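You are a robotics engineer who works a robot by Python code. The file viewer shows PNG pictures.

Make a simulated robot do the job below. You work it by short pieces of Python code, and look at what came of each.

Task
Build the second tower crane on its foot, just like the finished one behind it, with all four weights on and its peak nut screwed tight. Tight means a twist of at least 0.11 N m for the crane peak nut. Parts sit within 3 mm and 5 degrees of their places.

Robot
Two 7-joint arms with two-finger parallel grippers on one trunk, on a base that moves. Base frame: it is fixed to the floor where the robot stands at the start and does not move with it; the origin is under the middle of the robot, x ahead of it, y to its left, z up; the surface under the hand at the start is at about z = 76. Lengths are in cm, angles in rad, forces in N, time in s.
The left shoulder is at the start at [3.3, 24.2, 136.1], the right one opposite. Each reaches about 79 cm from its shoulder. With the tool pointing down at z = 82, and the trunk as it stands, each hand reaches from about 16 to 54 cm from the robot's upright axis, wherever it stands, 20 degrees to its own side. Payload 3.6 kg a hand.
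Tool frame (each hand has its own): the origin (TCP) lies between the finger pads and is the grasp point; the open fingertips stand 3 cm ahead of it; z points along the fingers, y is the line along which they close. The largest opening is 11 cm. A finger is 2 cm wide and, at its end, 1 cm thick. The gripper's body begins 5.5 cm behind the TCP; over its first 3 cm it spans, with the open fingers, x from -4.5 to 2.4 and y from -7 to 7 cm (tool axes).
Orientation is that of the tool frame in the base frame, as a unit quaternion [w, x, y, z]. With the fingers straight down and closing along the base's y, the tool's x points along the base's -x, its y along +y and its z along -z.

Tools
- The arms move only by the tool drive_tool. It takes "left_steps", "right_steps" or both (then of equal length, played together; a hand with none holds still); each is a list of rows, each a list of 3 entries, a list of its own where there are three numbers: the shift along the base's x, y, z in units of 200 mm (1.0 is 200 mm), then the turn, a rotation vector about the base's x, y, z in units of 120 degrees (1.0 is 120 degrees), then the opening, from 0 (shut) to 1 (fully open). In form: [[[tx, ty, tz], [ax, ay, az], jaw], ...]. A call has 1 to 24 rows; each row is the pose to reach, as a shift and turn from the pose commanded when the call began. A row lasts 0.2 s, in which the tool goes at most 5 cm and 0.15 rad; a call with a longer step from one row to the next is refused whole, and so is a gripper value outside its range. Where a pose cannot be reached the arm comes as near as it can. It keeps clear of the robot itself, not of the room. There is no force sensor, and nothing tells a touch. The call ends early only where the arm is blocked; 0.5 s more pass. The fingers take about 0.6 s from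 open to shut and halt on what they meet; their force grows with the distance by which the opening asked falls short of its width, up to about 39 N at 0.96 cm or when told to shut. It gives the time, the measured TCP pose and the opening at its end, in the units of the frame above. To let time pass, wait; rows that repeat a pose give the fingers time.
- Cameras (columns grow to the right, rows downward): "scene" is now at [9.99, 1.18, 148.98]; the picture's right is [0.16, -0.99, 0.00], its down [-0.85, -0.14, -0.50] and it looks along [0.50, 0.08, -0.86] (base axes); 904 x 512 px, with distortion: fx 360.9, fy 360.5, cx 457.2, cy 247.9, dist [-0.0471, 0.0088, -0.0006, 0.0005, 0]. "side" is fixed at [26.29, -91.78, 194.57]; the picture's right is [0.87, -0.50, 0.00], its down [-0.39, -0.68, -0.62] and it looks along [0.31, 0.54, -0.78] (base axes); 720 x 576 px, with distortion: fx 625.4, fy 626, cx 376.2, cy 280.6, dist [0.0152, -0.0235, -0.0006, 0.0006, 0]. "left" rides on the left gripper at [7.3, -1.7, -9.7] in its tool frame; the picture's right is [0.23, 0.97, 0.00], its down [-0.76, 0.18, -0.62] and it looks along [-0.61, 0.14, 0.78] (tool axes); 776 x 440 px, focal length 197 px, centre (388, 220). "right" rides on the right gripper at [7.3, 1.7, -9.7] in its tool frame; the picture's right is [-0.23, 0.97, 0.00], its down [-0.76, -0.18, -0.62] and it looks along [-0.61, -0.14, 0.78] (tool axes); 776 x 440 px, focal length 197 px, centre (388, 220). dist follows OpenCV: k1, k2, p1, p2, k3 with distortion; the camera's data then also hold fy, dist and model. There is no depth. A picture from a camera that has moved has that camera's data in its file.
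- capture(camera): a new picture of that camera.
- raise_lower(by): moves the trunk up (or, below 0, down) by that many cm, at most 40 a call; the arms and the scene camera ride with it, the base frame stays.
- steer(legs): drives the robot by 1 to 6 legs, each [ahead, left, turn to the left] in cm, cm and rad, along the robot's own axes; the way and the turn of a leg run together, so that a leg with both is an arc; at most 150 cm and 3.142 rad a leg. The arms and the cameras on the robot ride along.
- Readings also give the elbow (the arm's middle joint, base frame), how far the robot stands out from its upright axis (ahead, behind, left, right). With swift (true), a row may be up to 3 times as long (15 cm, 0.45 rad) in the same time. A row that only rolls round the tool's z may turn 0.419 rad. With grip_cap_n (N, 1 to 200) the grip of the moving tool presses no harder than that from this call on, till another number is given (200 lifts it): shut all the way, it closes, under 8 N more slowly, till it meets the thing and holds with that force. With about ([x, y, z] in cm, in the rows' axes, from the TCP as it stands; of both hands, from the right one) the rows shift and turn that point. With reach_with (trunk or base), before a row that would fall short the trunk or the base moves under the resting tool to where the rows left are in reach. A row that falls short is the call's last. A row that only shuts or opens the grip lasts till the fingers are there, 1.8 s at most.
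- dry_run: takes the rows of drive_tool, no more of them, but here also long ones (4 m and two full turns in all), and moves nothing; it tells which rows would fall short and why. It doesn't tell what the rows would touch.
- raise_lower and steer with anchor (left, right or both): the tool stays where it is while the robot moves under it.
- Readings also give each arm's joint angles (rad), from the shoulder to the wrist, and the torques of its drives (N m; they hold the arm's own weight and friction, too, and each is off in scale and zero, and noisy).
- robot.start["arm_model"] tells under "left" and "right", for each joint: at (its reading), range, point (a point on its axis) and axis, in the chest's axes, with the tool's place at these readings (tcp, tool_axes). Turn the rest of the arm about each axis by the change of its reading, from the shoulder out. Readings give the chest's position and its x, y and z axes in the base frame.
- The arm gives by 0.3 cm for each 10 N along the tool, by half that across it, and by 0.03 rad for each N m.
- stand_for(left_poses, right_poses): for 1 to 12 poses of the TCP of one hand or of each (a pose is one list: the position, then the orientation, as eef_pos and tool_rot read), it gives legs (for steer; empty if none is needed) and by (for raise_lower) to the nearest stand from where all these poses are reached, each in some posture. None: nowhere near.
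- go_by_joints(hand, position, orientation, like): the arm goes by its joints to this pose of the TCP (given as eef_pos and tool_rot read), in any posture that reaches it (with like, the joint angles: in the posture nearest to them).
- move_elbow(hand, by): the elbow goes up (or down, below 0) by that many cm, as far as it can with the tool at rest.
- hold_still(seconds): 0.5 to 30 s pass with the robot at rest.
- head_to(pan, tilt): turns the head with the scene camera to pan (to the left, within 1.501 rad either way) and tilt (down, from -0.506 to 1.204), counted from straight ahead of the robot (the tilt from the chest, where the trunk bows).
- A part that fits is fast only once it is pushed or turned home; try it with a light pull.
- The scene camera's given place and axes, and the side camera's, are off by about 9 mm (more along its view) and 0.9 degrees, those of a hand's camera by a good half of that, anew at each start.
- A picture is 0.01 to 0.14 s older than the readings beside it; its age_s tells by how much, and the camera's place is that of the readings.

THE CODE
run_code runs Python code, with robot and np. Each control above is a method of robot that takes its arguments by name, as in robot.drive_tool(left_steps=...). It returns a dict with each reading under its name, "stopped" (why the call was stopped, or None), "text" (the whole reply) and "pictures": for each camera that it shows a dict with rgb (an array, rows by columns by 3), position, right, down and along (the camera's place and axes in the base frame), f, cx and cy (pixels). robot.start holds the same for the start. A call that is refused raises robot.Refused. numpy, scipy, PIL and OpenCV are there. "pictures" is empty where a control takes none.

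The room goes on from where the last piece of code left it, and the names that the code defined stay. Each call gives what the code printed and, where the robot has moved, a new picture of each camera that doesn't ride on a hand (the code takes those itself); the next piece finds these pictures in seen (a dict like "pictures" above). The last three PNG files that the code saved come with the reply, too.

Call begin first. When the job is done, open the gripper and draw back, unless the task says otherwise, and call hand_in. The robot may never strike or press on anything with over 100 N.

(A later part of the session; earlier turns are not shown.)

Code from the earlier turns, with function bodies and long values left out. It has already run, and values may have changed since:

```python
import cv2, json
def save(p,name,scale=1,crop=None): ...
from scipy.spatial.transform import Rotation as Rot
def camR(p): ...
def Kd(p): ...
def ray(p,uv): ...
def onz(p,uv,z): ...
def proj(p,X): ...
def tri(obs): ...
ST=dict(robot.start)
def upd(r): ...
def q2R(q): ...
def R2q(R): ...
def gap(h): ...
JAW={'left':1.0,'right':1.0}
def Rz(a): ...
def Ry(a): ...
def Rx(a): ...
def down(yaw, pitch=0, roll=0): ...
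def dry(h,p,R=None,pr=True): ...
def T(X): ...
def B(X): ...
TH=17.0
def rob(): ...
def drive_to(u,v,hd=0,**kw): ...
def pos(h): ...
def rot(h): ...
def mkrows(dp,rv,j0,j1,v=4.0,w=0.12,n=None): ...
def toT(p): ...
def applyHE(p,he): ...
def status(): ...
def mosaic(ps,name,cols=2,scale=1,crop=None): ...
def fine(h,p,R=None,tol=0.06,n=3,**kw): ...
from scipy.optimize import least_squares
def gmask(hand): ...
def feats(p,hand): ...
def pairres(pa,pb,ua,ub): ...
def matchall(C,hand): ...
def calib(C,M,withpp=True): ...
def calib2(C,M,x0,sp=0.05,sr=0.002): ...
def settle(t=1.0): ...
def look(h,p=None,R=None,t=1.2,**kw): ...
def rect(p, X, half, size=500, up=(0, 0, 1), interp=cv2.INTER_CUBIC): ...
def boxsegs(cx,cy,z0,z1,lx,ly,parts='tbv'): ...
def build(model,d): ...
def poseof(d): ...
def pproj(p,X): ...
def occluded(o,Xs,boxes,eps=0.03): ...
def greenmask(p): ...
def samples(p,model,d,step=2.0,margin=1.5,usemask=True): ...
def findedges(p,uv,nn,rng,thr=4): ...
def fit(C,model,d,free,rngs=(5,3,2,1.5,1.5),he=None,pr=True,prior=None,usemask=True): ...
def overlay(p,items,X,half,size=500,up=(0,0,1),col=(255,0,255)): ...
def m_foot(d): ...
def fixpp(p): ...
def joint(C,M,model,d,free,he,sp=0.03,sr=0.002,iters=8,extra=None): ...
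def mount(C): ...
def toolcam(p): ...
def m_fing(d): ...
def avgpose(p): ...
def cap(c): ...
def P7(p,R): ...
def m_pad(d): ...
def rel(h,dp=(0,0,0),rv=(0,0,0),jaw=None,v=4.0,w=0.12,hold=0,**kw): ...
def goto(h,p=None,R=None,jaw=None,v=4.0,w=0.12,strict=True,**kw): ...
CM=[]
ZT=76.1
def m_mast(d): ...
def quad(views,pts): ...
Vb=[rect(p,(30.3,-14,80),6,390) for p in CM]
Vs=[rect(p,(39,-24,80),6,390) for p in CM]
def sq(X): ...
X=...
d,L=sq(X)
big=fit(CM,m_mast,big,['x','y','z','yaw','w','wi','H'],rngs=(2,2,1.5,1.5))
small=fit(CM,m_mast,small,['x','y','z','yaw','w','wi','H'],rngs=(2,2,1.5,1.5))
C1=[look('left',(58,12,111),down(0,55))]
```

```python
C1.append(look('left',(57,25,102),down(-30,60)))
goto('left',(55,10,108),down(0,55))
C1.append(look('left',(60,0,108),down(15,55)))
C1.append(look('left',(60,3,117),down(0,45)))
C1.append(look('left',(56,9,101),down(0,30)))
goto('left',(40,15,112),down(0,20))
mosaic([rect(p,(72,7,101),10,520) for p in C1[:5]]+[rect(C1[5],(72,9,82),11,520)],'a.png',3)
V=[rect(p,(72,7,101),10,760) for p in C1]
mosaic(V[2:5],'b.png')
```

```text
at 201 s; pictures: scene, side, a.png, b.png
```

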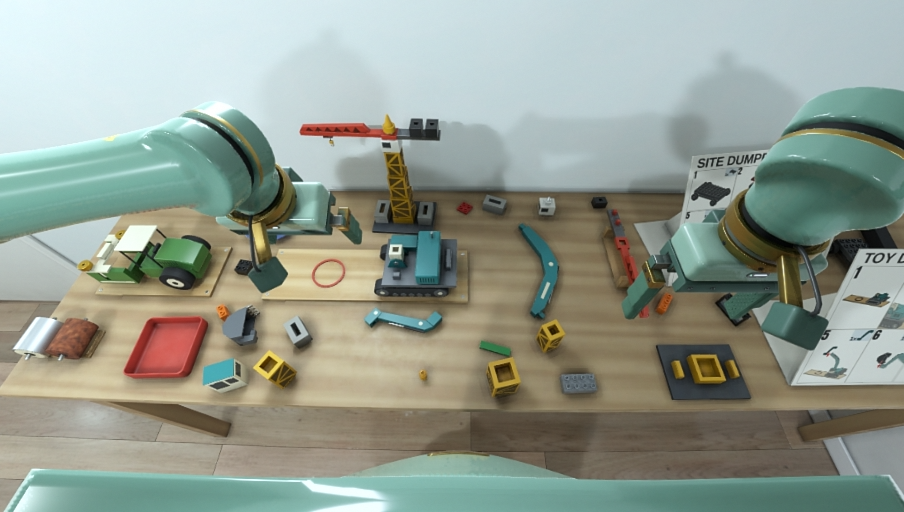

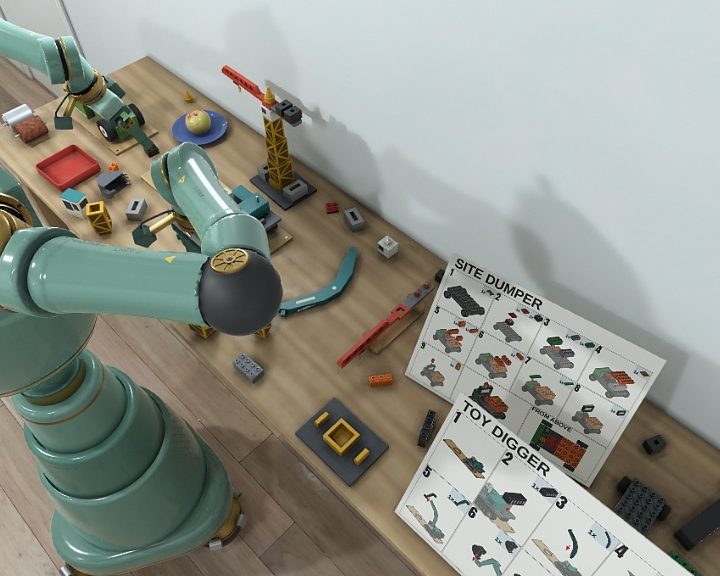

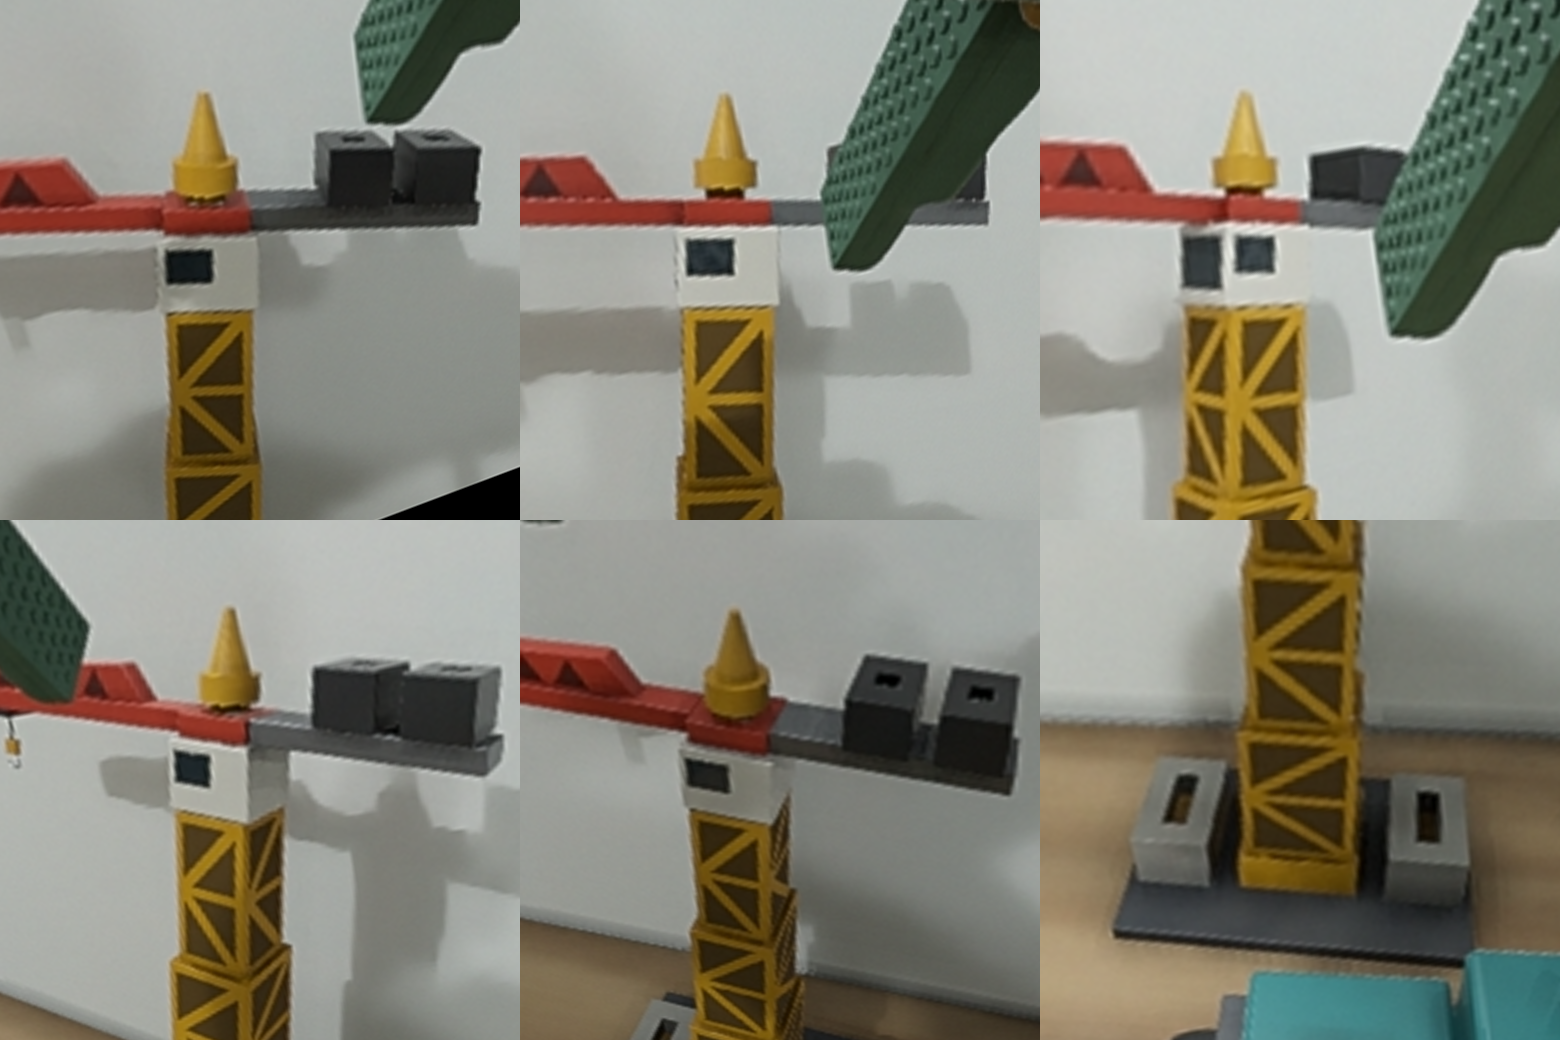

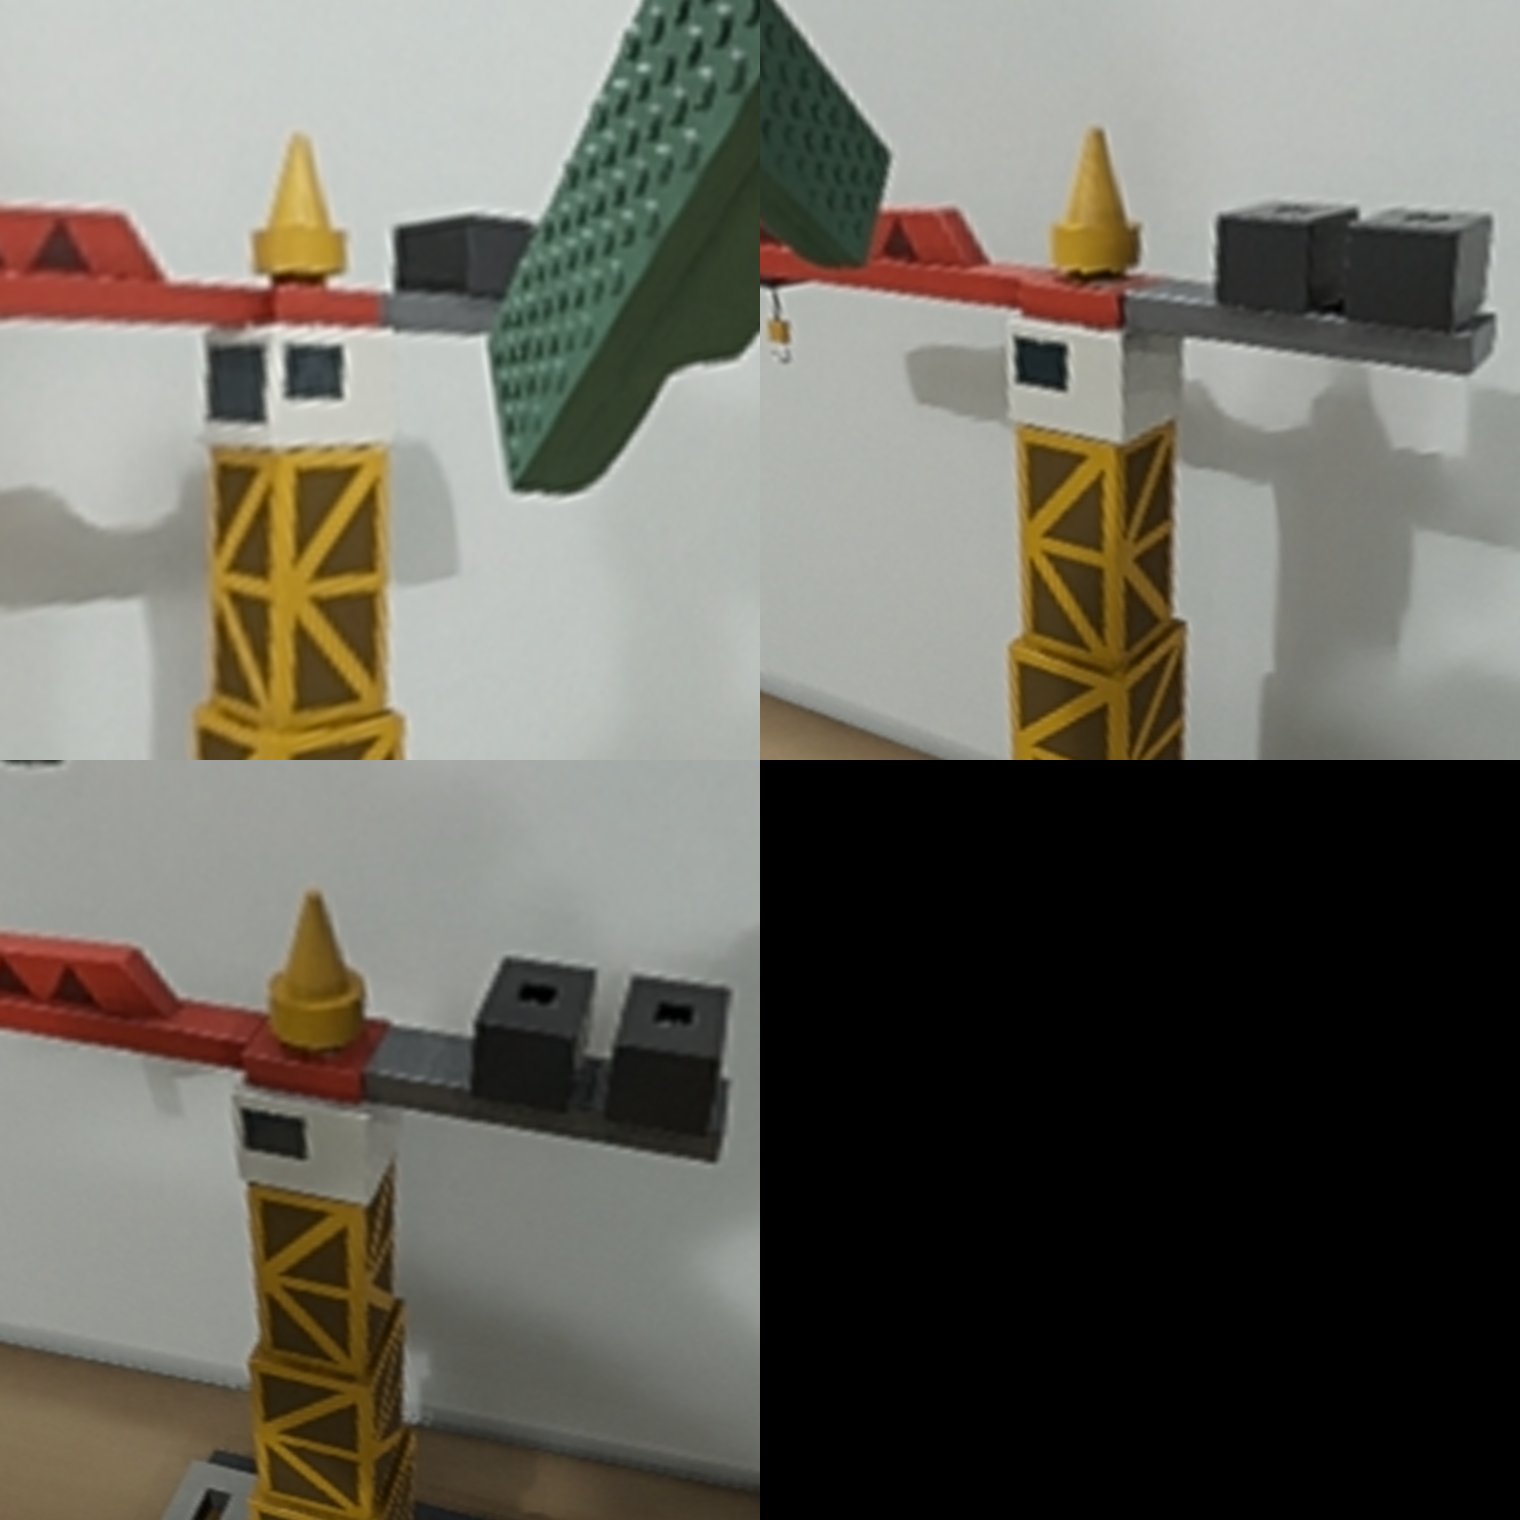

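```python
def circ(cx,cy,z,r,n=16):
    a=np.arange(n+1)*2*np.pi/n; P=np.c_[cx+r*np.cos(a),cy+r*np.sin(a),np.full(n+1,z)]
    return [[tuple(P[i]),tuple(P[i+1])] for i in range(n)]
def m_crane(d):
    z1=d['h0'];z2=z1+d['H'];z3=z2+d['H'];z4=z3+d['H'];z5=z4+d['ch'];z6=z5+d['jh']
    bx=[(0,0,-0.6,0,11,15.6),(0,0,0,z1,5.2,5.2),(0,0,z1,z2,d['w1'],d['w1']),(0,0,z2,z3,d['w2'],d['w2']),(0,0,z3,z4,d['w3'],d['w3']),(0,0,z4,z5,d['cx'],d['cy']),(0,0,z5,z6,d['hub'],d['hub']),
        (0,-(d['hub']/2+d['cl'])/2,z5,z6,d['cjw'],d['cl']-d['hub']/2),(0,10,z5,z6,1.8,17,'')]
    ex=[]
    for k in('c1','c2'):
        bx.append((0,-d[k],z6,z6+d['wh'],d['wx'],d['wy'])); ex+=boxsegs(0,-d[k],0,z6+d['wh'],d['whole'],d['whole'],'t')
    for s in(-1,1): bx.append((0,s*5.6,0,d['bh'],d['bx'],d['by']))
    return bx,ex
pk,_=tri([(V[2],(299,133)),(V[3],(1094-760,127)),(V[4],(312,890-760))]); print('peak',pk,_)
for nm,a,b in [('cab FL top',None,None)]: pass
print('cw2 top corners',[tri([(V[3],a),(V[4],b)])[0] for a,b in [((1345-760,222),(608,1045-760)),((1453-760,235),(721,1061-760)),((1492-760,214),(732,988-760))]])
print('cw1',[tri([(V[3],a),(V[4],b)])[0] for a,b in [((1215-760,213),(472,1020-760)),((1308-760,224),(579,1036-760))]])
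print('cab',[tri([(V[3],a),(V[4],b)])[0] for a,b in [((1010-760,420),(241,1180-760)),((1122-760,443),(365,1204-760)),((1124-760,290),(366,1070-760))]])
```

```text
peak [ 73.02    8.889 107.394] [array([-0.2,  0. ]), array([-0.6, -0.1]), array([0.8, 0.1])]
cw2 top corners [array([ 70.756,   1.442, 105.541]), array([ 70.717,  -0.92 , 105.455]), array([ 73.91 ,  -1.178, 105.562])]
cw1 [array([ 71.055,   4.573, 105.555]), array([ 70.928,   2.204, 105.494])]
cab [array([71.263, 10.68 , 99.528]), array([71.225,  7.167, 99.423]), array([ 71.57 ,   7.231, 103.436])]
at 201 s; pictures: none, as the robot has not moved
```

```python
mc=dict(x=73,y=8.9,z=76.7,yaw=0,h0=2.1,H=6.5,w1=4.65,w2=4.0,w3=3.35,ch=3.0,cx=3.6,cy=3.6,jh=1.0,hub=3.2,cjw=2.2,cl=10.3,c1=5.5,c2=8.7,wh=2.4,wx=3.4,wy=2.4,whole=1.0,bh=2.8,bx=5.6,by=3.2)
mosaic([overlay(p,[(m_crane,mc)],(72,7,101),10,520) for p in C1[:5]]+[overlay(C1[5],[(m_crane,mc)],(72,9,82),11,520)],'b.png',3)
mc=fit(C1,m_crane,mc,['x','y','z','yaw','ch','jh'],rngs=(4,3,2))
mc=fit(C1,m_crane,mc,[k for k in mc if k not in('h0',)],rngs=(3,2,1.5,1.5))
mosaic([overlay(p,[(m_crane,mc)],(72,7,101),10,520) for p in C1[:5]]+[overlay(C1[5],[(m_crane,mc)],(72,9,82),11,520)],'a.png',3)
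```

```text
{'x': 73.07, 'y': 8.952, 'z': 76.733, 'yaw': -2.389, 'ch': 3.546, 'jh': 0.432} n 3112 med [0.5  0.38 0.49 0.58 0.62 0.64]
{'x': 73.027, 'y': 8.953, 'z': 76.547, 'yaw': -3.269, 'H': 6.657, 'w1': 4.698, 'w2': 3.948, 'w3': 3.3, 'ch': 3.702, 'cx': 2.944, 'cy': 3.72, 'jh': 0.009, 'hub': 3.256, 'cjw': 2.348, 'cl': 10.504, 'c1': 5.65, 'c2': 8.866, 'wh': 2.554, 'wx': 2.875, 'wy': 2.399, 'whole': 1.406, 'bh': 3.03, 'bx': 5.476, 'by': 3.366} n 2953 med [0.27 0.32 0.32 0.4  0.25 0.43]
at 201 s; pictures: b.png, a.png
```

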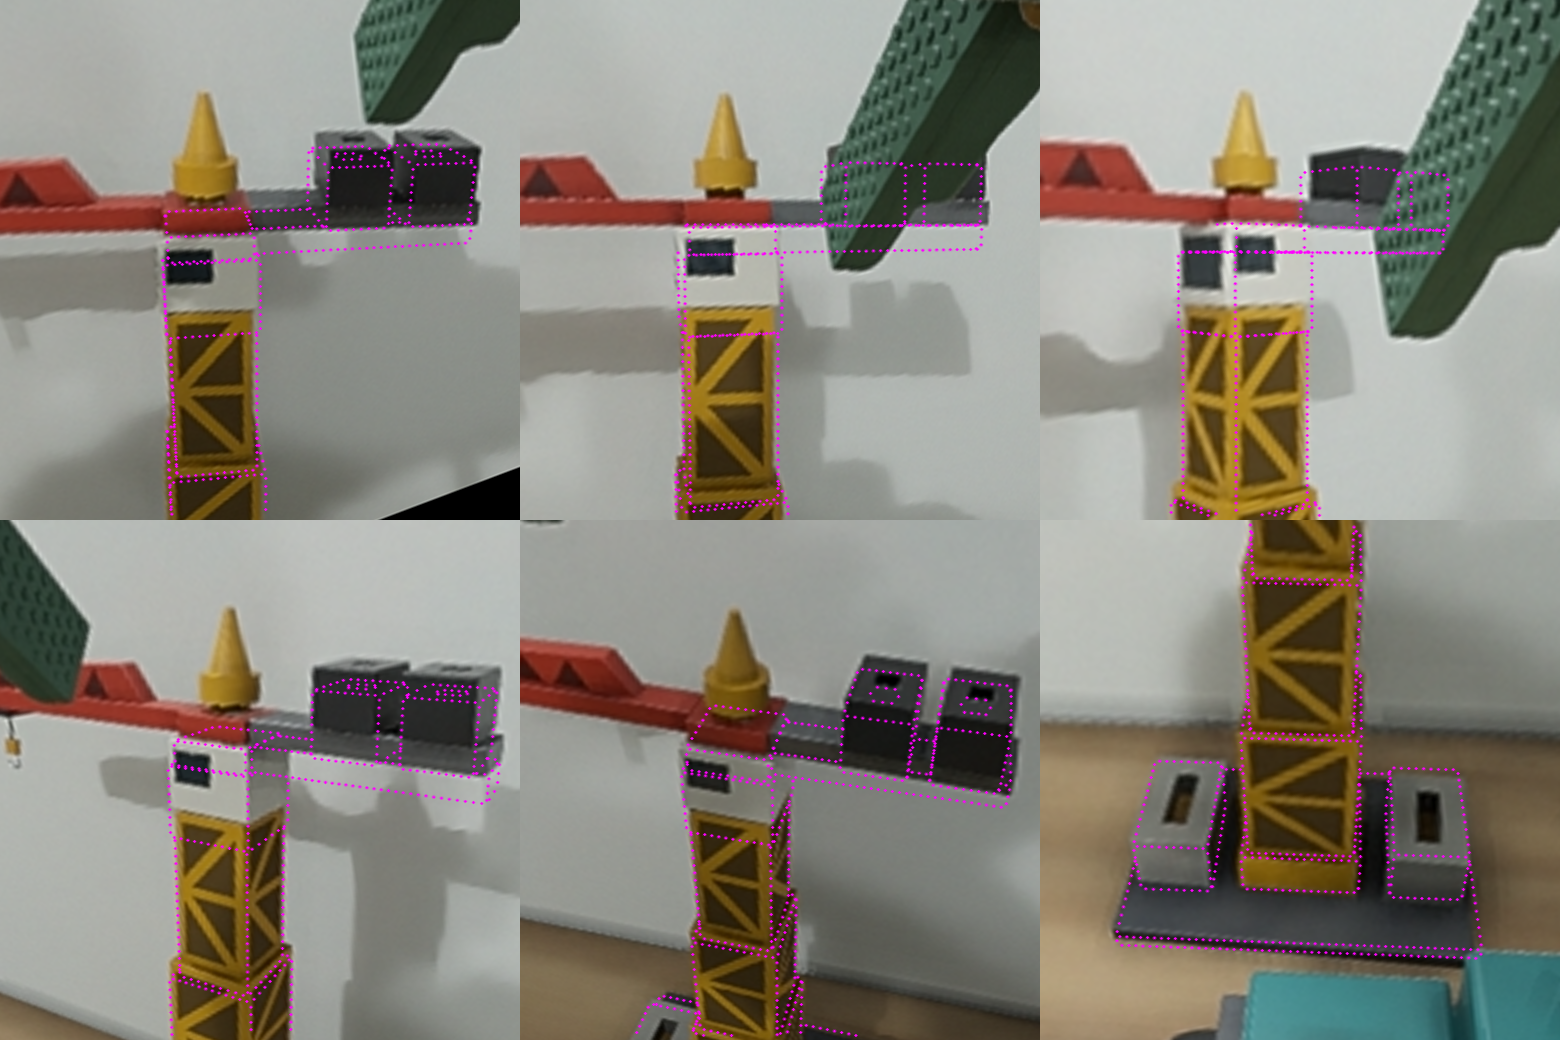

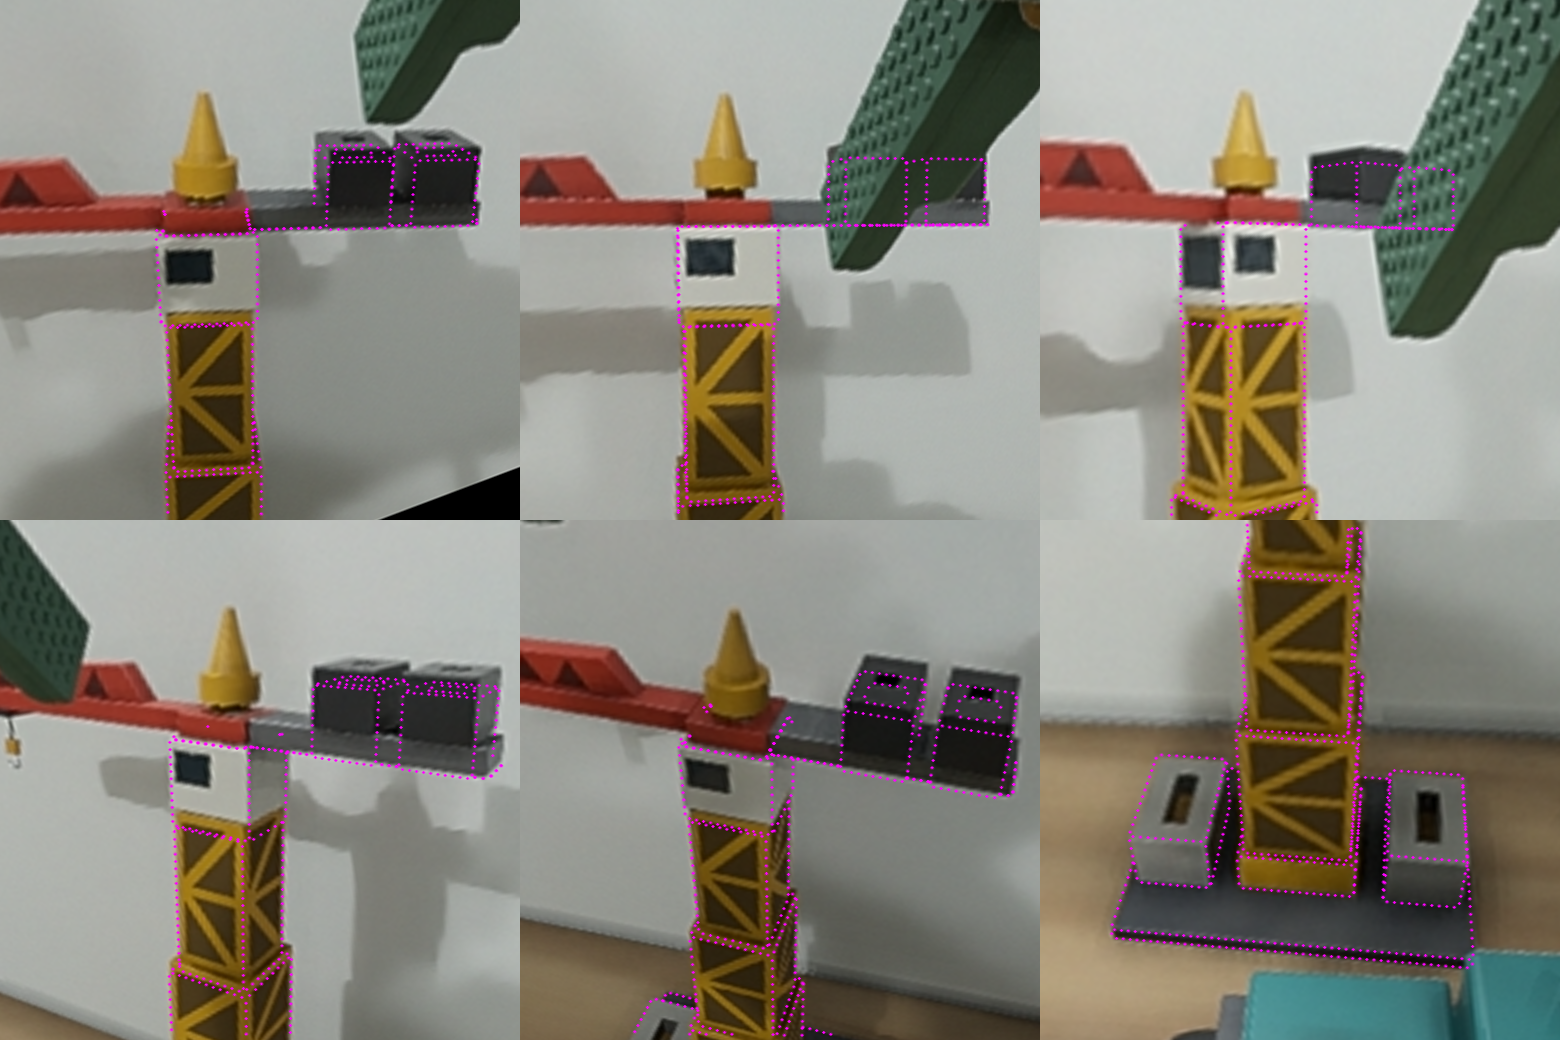

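```python
mc.update(z=76.7,H=6.8,ch=3.0,jh=1.0,wh=2.2,wx=3.3,whole=1.0,cx=3.3,bh=2.8,yaw=-2.5)
mc=fit(C1,m_crane,mc,[k for k in mc if k not in('whole',)],rngs=(2,1.5,1.5,1.2))
mosaic([overlay(p,[(m_crane,mc)],(72,7,101),10,520) for p in C1[:5]]+[overlay(C1[5],[(m_crane,mc)],(72,9,82),11,520)],'a.png',3)
# nut heights on the mast axis
def onaxis(v,uv,x,y):
    r=ray(v,uv);o=v['position'];t=((np.array([x,y])-o[:2])@r[:2])/(r[:2]@r[:2]);return o+t*r
v=rect(C1[1],(72,9,101),10,760)
for nm,uv in [('tip',(1136-760,139)),('collar top L',(1092-760,236)),('collar top R',(1182-760,238)),('collar bot L',(1093-760,272)),('collar bot R',(1181-760,274)),('cone base L',(1105-760,233)),('cone base R',(1168-760,233))]: print(nm,onaxis(v,uv,mc['x'],mc['y']))
```

```text
{'x': 73.017, 'y': 8.949, 'z': 76.556, 'yaw': -3.276, 'h0': 2.253, 'H': 6.832, 'w1': 4.649, 'w2': 3.935, 'w3': 3.291, 'ch': 3.023, 'cx': 3.167, 'cy': 3.741, 'jh': 0.956, 'hub': 3.149, 'cjw': 2.343, 'cl': 10.418, 'c1': 5.639, 'c2': 8.847, 'wh': 2.158, 'wx': 3.179, 'wy': 2.352, 'bh': 3.029, 'bx': 5.465, 'by': 3.364} n 3295 med [0.3  0.41 0.26 0.36 0.19 0.4 ]
tip [ 73.018   8.954 107.385]
collar top L [ 73.123  10.138 104.804]
collar top R [ 72.795   7.733 104.751]
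collar bot L [ 73.122  10.115 103.839]
collar bot R [ 72.801   7.756 103.785]
cone base L [ 73.103   9.788 104.886]
cone base R [ 72.875   8.103 104.886]
at 201 s; pictures: a.png
```

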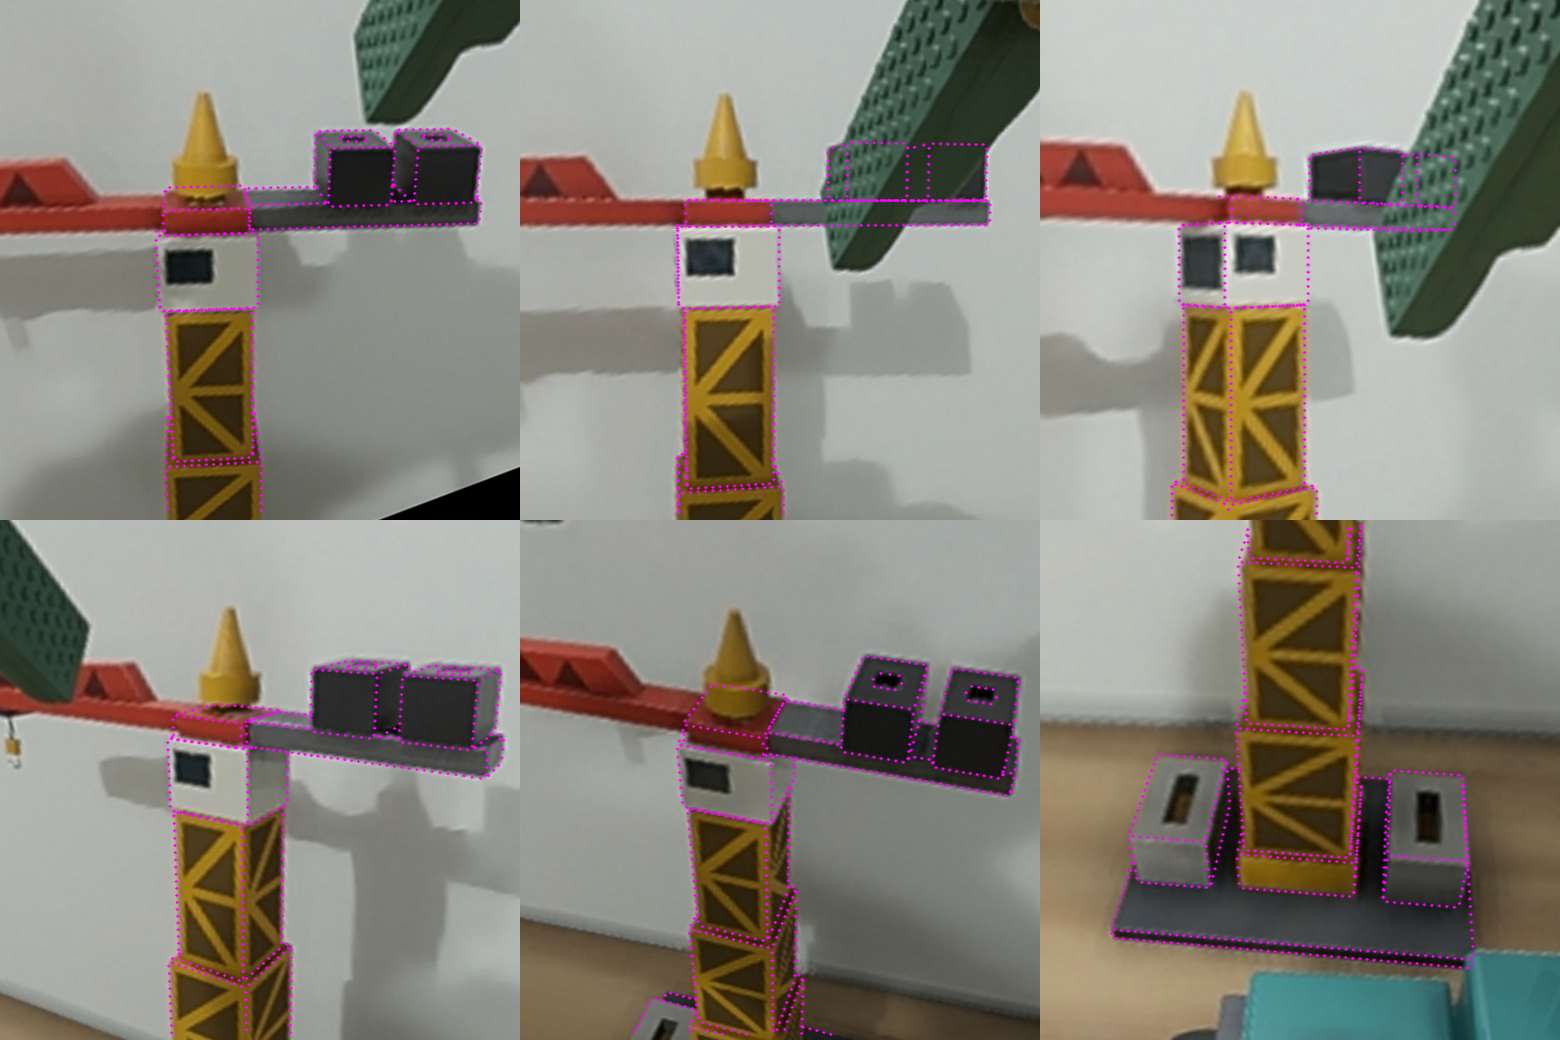

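```python
goto('left',(32,18,118),down(0)); goto('right',(30,-30,118),down(0))
drive_to(0,45)
for p,R in [((76.2,57.5,79.3),down(0)),((76.2,57.5,79.3),down(0,15))]:
    print(robot.stand_for(left_poses=[P7(p,R)])['text'])
r=upd(robot.raise_lower(by=-15,anchor='both')); print(r['text'])
status()
```

```text
robot at [-0.916 45.402  0.246]
legs: [[15.0, 0.0, 0.0], [0.0, 0.0, -0.524]]
by: -20.0
legs: [[15.0, 0.0, 0.0], [0.0, 0.0, -0.262]]
by: -20.0
time_s: 209.4
left_eef_pos: [9.88, 75.32, 118.26]
left_tool_rot: [-0.003, -0.148, 0.989, 0.004]
left_finger_gap: 10.99
left_joint angles: [2.309, 1.047, -1.628, 2.292, 2.862, -2.143, 2.016]
left_joint torques: [8.1, -2.83, 5.24, -3.21, -0.12, 0.16, 0.06]
left_elbow: [-8.22, 97.13, 131.41]
right_eef_pos: [22.36, 29.0, 118.0]
right_tool_rot: [-0.001, -0.152, 0.988, 0.0]
right_finger_gap: 11.01
right_joint angles: [2.459, 1.101, -1.763, 2.356, -1.684, 2.073, -2.592]
right_joint torques: [6.27, -3.83, 3.49, -3.82, 0.05, -0.01, 0.04]
right_elbow: [19.24, 0.64, 132.31]
trunk travel left (down, up): [-32.7, 43.6]
robot x, y, heading: [-14.14, 43.1, 0.301]
stands out: [37.7, 29.6, 56.0, 57.1]
chest position: [-9.27, 44.61, 121.56]
chest axes: [[0.9469, 0.2964, -0.1243], [-0.2987, 0.9543, 0.0], [0.1186, 0.0372, 0.9922]]
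head pan, tilt: [0.0, 0.949]
t 209.4 robot [-0.921 45.351  0.246] chest [  4.178  45.371 121.56 ] travel [-32.7, 43.6]
left [ 31.47  69.14 118.26] z [-0.005  0.009 -1.   ] y [-0.     1.     0.009] gap 10.99 elbow [ 20.537  95.289 131.41 ] q [2.309, 1.047, -1.628, 2.292, 2.862, -2.143, 2.016]
right [ 29.862  21.195 118.   ] z [-0.002  0.    -1.   ] y [-0.009  1.     0.   ] gap 11.01 elbow [ 18.586  -5.013 132.31 ] q [2.459, 1.101, -1.763, 2.356, -1.684, 2.073, -2.592]
at 209 s; pictures: scene, side
```

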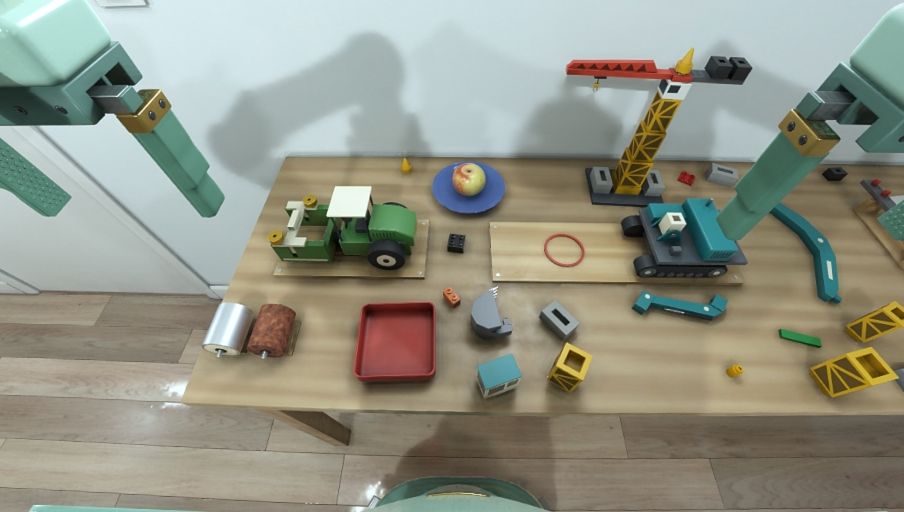

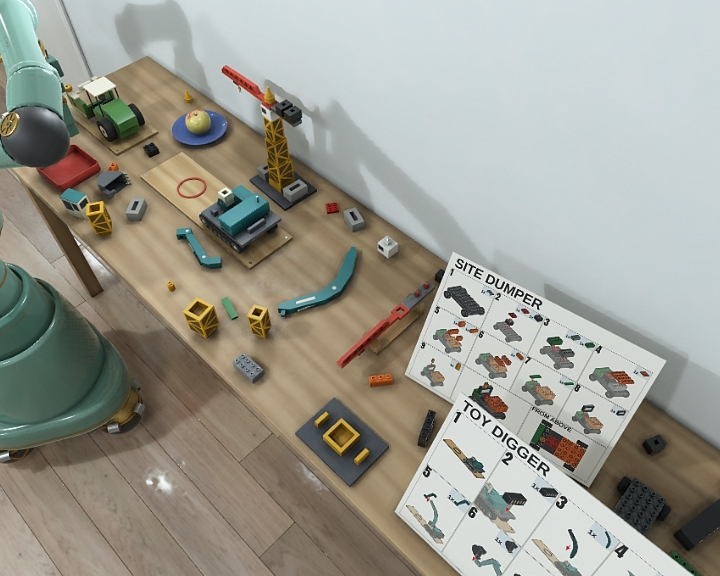

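```python
def drive_to(u,v,hd=0,first='turn',**kw):
    x,y,h=ST['robot x, y, heading']
    dh=np.radians(TH+hd)-h
    legs=[]
    if first=='turn' and abs(dh)>0.01: legs.append([0,0,float(dh)]); h=h+dh
    d=(B([u,v,0])-[x,y,0])@Rz(np.degrees(h))
    if np.linalg.norm(d)>0.3: legs.append([float(d[0]),float(d[1]),0])
    if first!='turn' and abs(dh)>0.01: legs.append([0,0,float(dh)])
    if legs:
        r=upd(robot.steer(legs=legs,**kw))
        odd=[l for l in r['text'].split('\n') if not l.startswith(('time_s','left_','right_','trunk travel','robot x','stands out','chest ','head pan','left joints allow','right joints allow'))]
        if odd: print('>>',odd)
    print('robot at',rob())
upd(robot.raise_lower(by=-5))
drive_to(6,45,-45)
upd(robot.head_to(pan=0.8,tilt=0.75))
status()
r=dry('left',(68,57.5,100),down(0))
```

```text
robot at [  7.024  45.379 -44.215]
t 215.5 robot [  7.005  45.385 -44.215] chest [ 11.006  40.993 116.23 ] travel [-27.6, 48.7]
left [ 45.817  40.138 113.26 ] z [ 0.     0.004 -1.   ] y [0.696 0.718 0.003] gap 10.99 elbow [ 56.601  66.654 127.95 ] q [2.541, 1.054, -1.794, 2.337, 2.866, -2.04, 1.943]
right [ 11.347   6.81  113.07 ] z [ 0.  0. -1.] y [0.691 0.723 0.   ] gap 11.01 elbow [-12.548  -7.217 123.14 ] q [2.173, 1.117, -1.346, 2.402, -1.817, 2.302, -2.601]
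every row is in reach
at 216 s; pictures: scene, side
```

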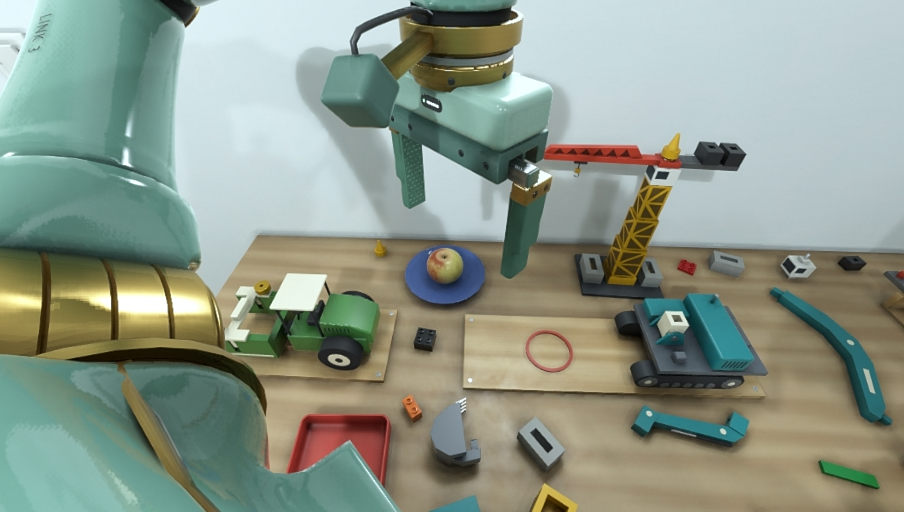

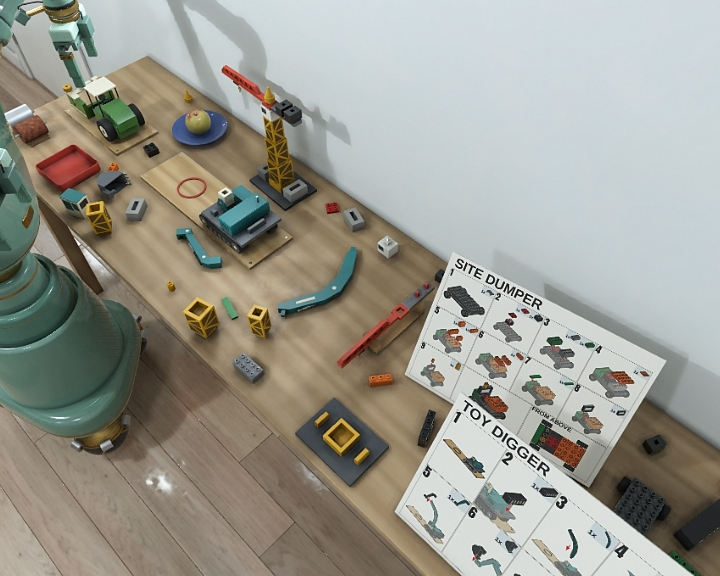

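```python
goto('left',(60,57,105),down(0))
CN=[look('left',(71,58,94),down(0,0),jaw=0.6)]
status()
CN.append(look('left',(73,60,87),down(0,10)))
status()
mosaic(CN,'a.png')
mosaic([rect(p,(77,58,78),5,600) for p in CN],'b.png')
```

```text
t 220.5 robot [  7.005  45.385 -44.215] chest [ 10.783  41.187 117.07 ] travel [-28.4, 47.9]
left [70.909 58.181 93.94 ] z [ 0.006 -0.001 -1.   ] y [-0.004  1.    -0.001] gap 6.64 elbow [ 51.406  79.044 115.12 ] q [2.384, 1.656, -2.295, 1.792, 2.075, -1.822, 1.499]
right [ 11.35   6.82 113.07] z [ 0.  0. -1.] y [0.691 0.723 0.   ] gap 11.01 elbow [-12.556  -7.141 123.56 ] q [2.145, 1.122, -1.358, 2.412, -1.829, 2.278, -2.592]
t 222.8 robot [  7.015  45.382 -44.215] chest [ 10.762  41.288 117.28 ] travel [-28.7, 47.7]
left [73.09  59.877 87.03 ] z [ 0.169  0.001 -0.986] y [0.003 1.    0.001] gap 6.64 elbow [ 50.631  79.449 114.52 ] q [2.246, 1.663, -2.405, 1.768, 1.707, -1.379, 1.344]
right [ 11.35   6.82 113.07] z [ 0.  0. -1.] y [0.691 0.723 0.   ] gap 11.01 elbow [-12.684  -6.976 123.86 ] q [2.136, 1.124, -1.363, 2.414, -1.834, 2.269, -2.588]
at 223 s; pictures: scene, side, a.png, b.png
```

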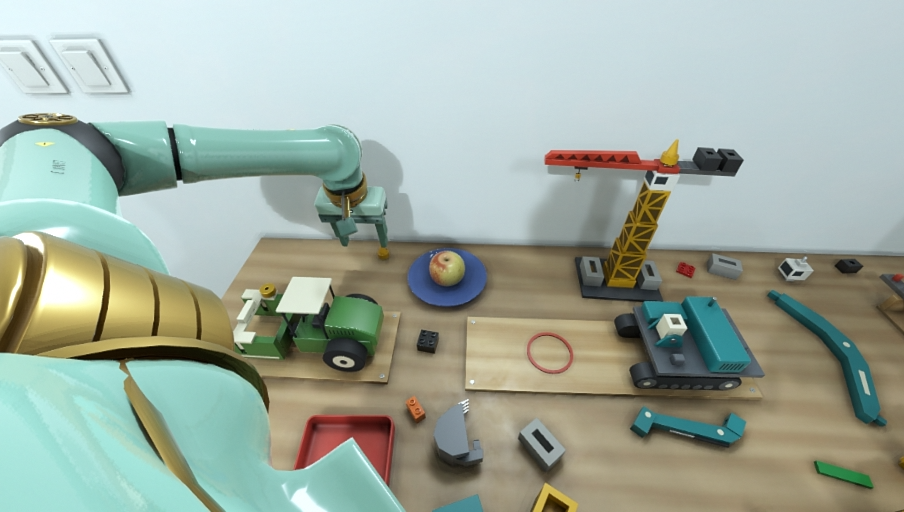

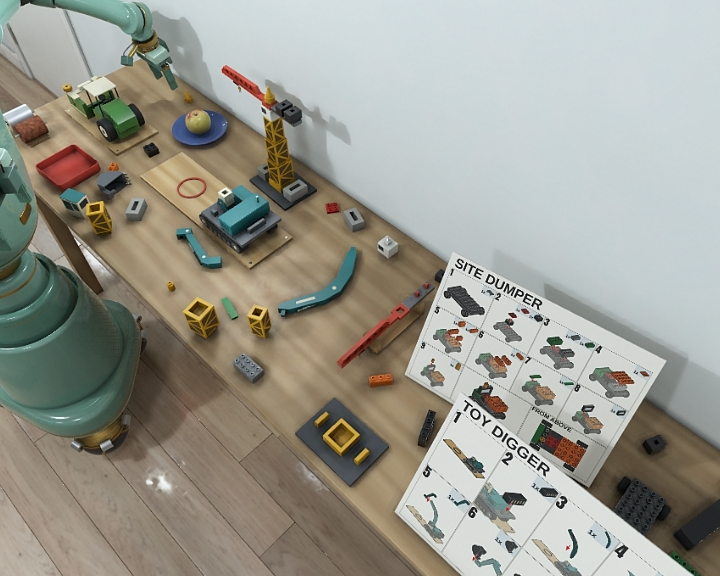

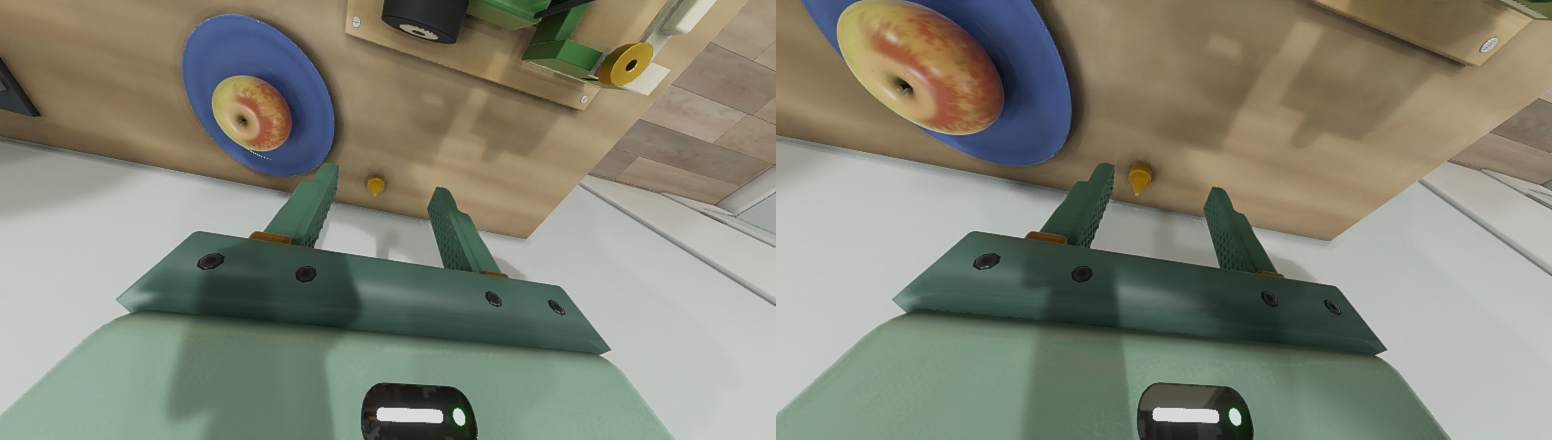

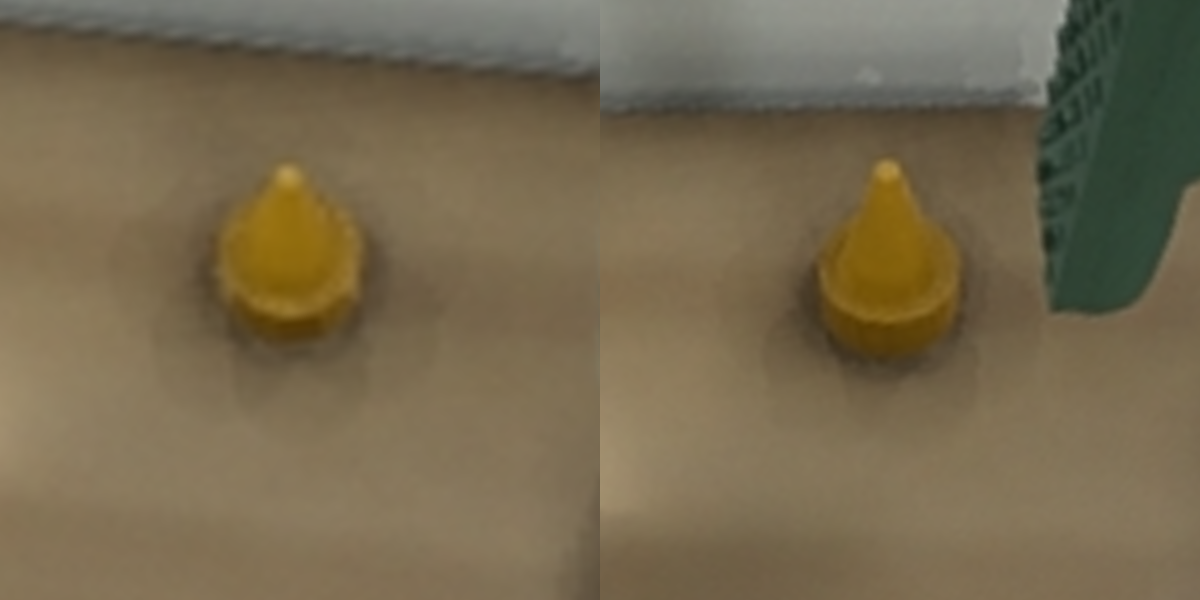

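```python
from scipy.spatial import ConvexHull
def ring(r,z,n=40):
    a=np.arange(n)*2*np.pi/n; return np.c_[r*np.cos(a),r*np.sin(a),np.full(n,z)]
def s_nut(d): # origin at collar bottom
    return [np.r_[ring(d['r'],0),ring(d['r'],d['h'])],np.r_[ring(d['rc'],d['h']),ring(0.15,d['ht'])]]
def hulls(p,shape,d):
    t,R=poseof(d); return [ConvexHull(pproj(p,X@R.T+t)) for X in shape(d)]
def sdist(Hs,uv): return np.min([(uv@H.equations[:,:2].T+H.equations[:,2]).max(1) for H in Hs],0)
def silpts(Hs,step=1.0):
    U=[];N=[]
    for H in Hs:
        Pn=H.points[H.vertices]; Pn=np.r_[Pn,Pn[:1]]; L=np.r_[0,np.cumsum(np.linalg.norm(np.diff(Pn,axis=0),axis=1))]
        s=np.arange(0,L[-1],step); u=np.c_[np.interp(s,L,Pn[:,0]),np.interp(s,L,Pn[:,1])]
        n=H.equations[(u@H.equations[:,:2].T+H.equations[:,2]).argmax(1),:2]
        ok=sdist(Hs,u)>-0.05; U.append(u[ok]);N.append(n[ok])
    return np.concatenate(U),np.concatenate(N)
def chroma(p):
    if 'ch' not in p:
        a=p['rgb'].astype(np.float32); y=(a[...,0]-a[...,2])/(a.sum(-1)+20)*250
        q={k:v for k,v in p.items() if k not in('fl',)}; q['rgb']=np.repeat(y[...,None],3,-1); p['ch']=q
    return p['ch']
def sfit(C,shape,d,free,rngs=(4,3,2,1.5),usech=True,usemask=True,pr=True):
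    d=dict(d)
    for rng in rngs:
        obs=[]
        for p in C:
            uv,nn=silpts(hulls(p,shape,d))
            if usemask:
                ok=~greenmask(p)[uv[:,1].round().astype(int).clip(0,p['rgb'].shape[0]-1),uv[:,0].round().astype(int).clip(0,p['rgb'].shape[1]-1)]; uv,nn=uv[ok],nn[ok]
            off,ok,w=findedges(chroma(p) if usech else p,uv,nn,rng); obs.append(((uv+nn*off[:,None])[ok],w[ok]))
        def f(x):
            e={**d,**dict(zip(free,x))}; return np.concatenate([sdist(hulls(p,shape,e),o[0])*o[1] for p,o in zip(C,obs)])
        s=least_squares(f,[d[k] for k in free],loss='cauchy',f_scale=0.5,x_scale='jac',max_nfev=15,diff_step=None)
        d.update(zip(free,map(float,s.x)))
    if pr: print({k:round(d[k],3) for k in free},'n',len(s.fun),'med',np.median(abs(s.fun)).round(2))
    return d
def soverlay(p,shape,d,X,half,size=500,up=(0,0,1),items=()):
    im=overlay(p,items,X,half,size,up); v=rect(p,X,half,size,up)
    for a in silpts(hulls(v,shape,d),7)[0]: cv2.circle(im,(int(a[0]*16),int(a[1]*16)),14,(255,0,255),-1,cv2.LINE_AA,4)
    return im
V=[rect(p,(77,58,78),5,600) for p in CN]
X=onz(V[1],(886-600,169),ZT+3.6); print(X,onz(V[0],(288,176),ZT+3.6),'wall',onz(V[1],(300,106),ZT))
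nut=dict(x=X[0],y=X[1],z=ZT,yaw=0,r=1.2,h=1.0,rc=0.85,ht=3.6)
nut=sfit(CN,s_nut,nut,['x','y'])
nut=sfit(CN,s_nut,nut,['x','y','r','h','ht'],rngs=(2,1.5))
mosaic([soverlay(p,s_nut,nut,(nut['x'],nut['y'],77.5),4,600) for p in CN],'b.png')
```

```text
[78.396 58.173 79.7  ] [78.35  58.327 79.7  ] wall [83.216 57.786 76.1  ]
{'x': 78.337, 'y': 58.173} n 139 med 0.25
{'x': 78.302, 'y': 58.17, 'r': 1.176, 'h': 1.14, 'ht': 3.519} n 140 med 0.2
at 223 s; pictures: b.png
```

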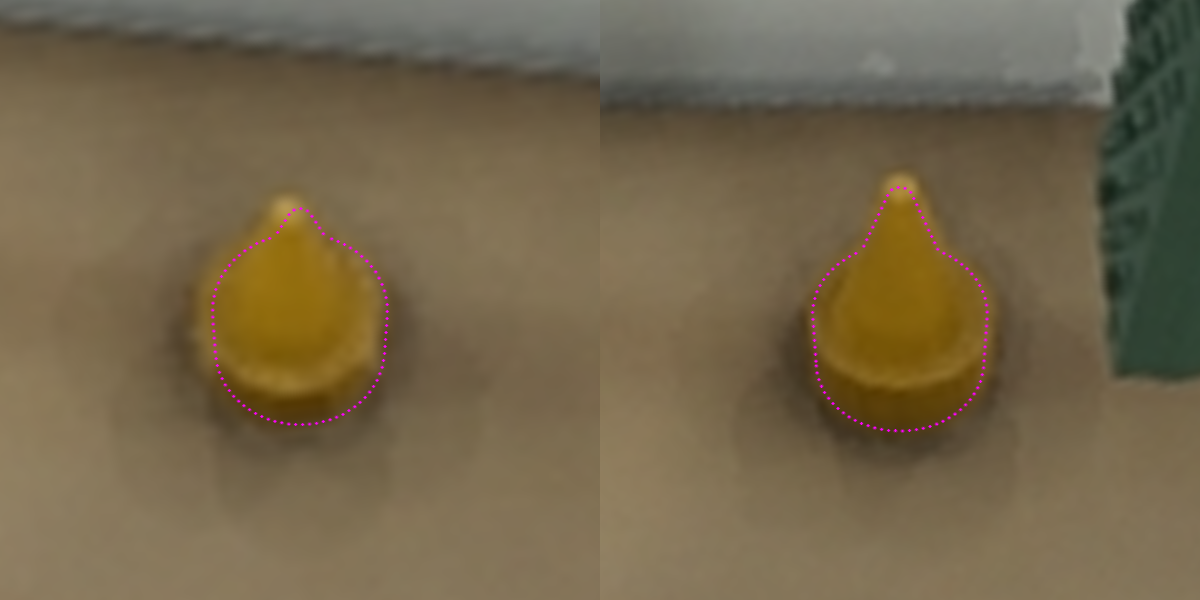

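```python
def tip2tcp(tip,R): return np.array(tip,float)-3*R[:,2]
Rg=down(0,15); pg=tip2tcp((78.35,58.2,76.55),Rg)
goto('left',pg+[0,0,4],Rg,jaw=0.45); p=look('left',pg+[0,0,4],Rg)
n2=sfit([p],s_nut,nut,['x','y'])
goto('left',pg,Rg,v=1.5); settle(); p2=cap('left'); print(p2['tp'],pg); n2=sfit([p2],s_nut,nut,['x','y'])
status()
mosaic([soverlay(q,s_nut,n2,(nut['x'],nut['y'],77.5),5,600) for q in (p,p2)],'b.png')
```

```text
{'x': 78.387, 'y': 58.308} n 115 med 0.38
[77.657 58.17  79.392] [77.574 58.2   79.448]
{'x': 78.356, 'y': 58.224} n 140 med 0.43
t 227.6 robot [  7.015  45.382 -44.215] chest [ 10.958  41.04  116.22 ] travel [-27.6, 48.7]
left [77.666 58.154 79.33 ] z [ 0.261  0.001 -0.965] y [-0.001  1.     0.001] gap 4.95 elbow [ 55.762  74.    115.05 ] q [1.901, 1.403, -2.379, 1.538, 1.576, -0.897, 1.299]
right [ 11.35   6.82 113.07] z [ 0.  0. -1.] y [0.691 0.723 0.   ] gap 11.01 elbow [-12.943  -7.242 123.39 ] q [2.182, 1.119, -1.358, 2.403, -1.812, 2.293, -2.599]
at 228 s; pictures: scene, side, b.png
```

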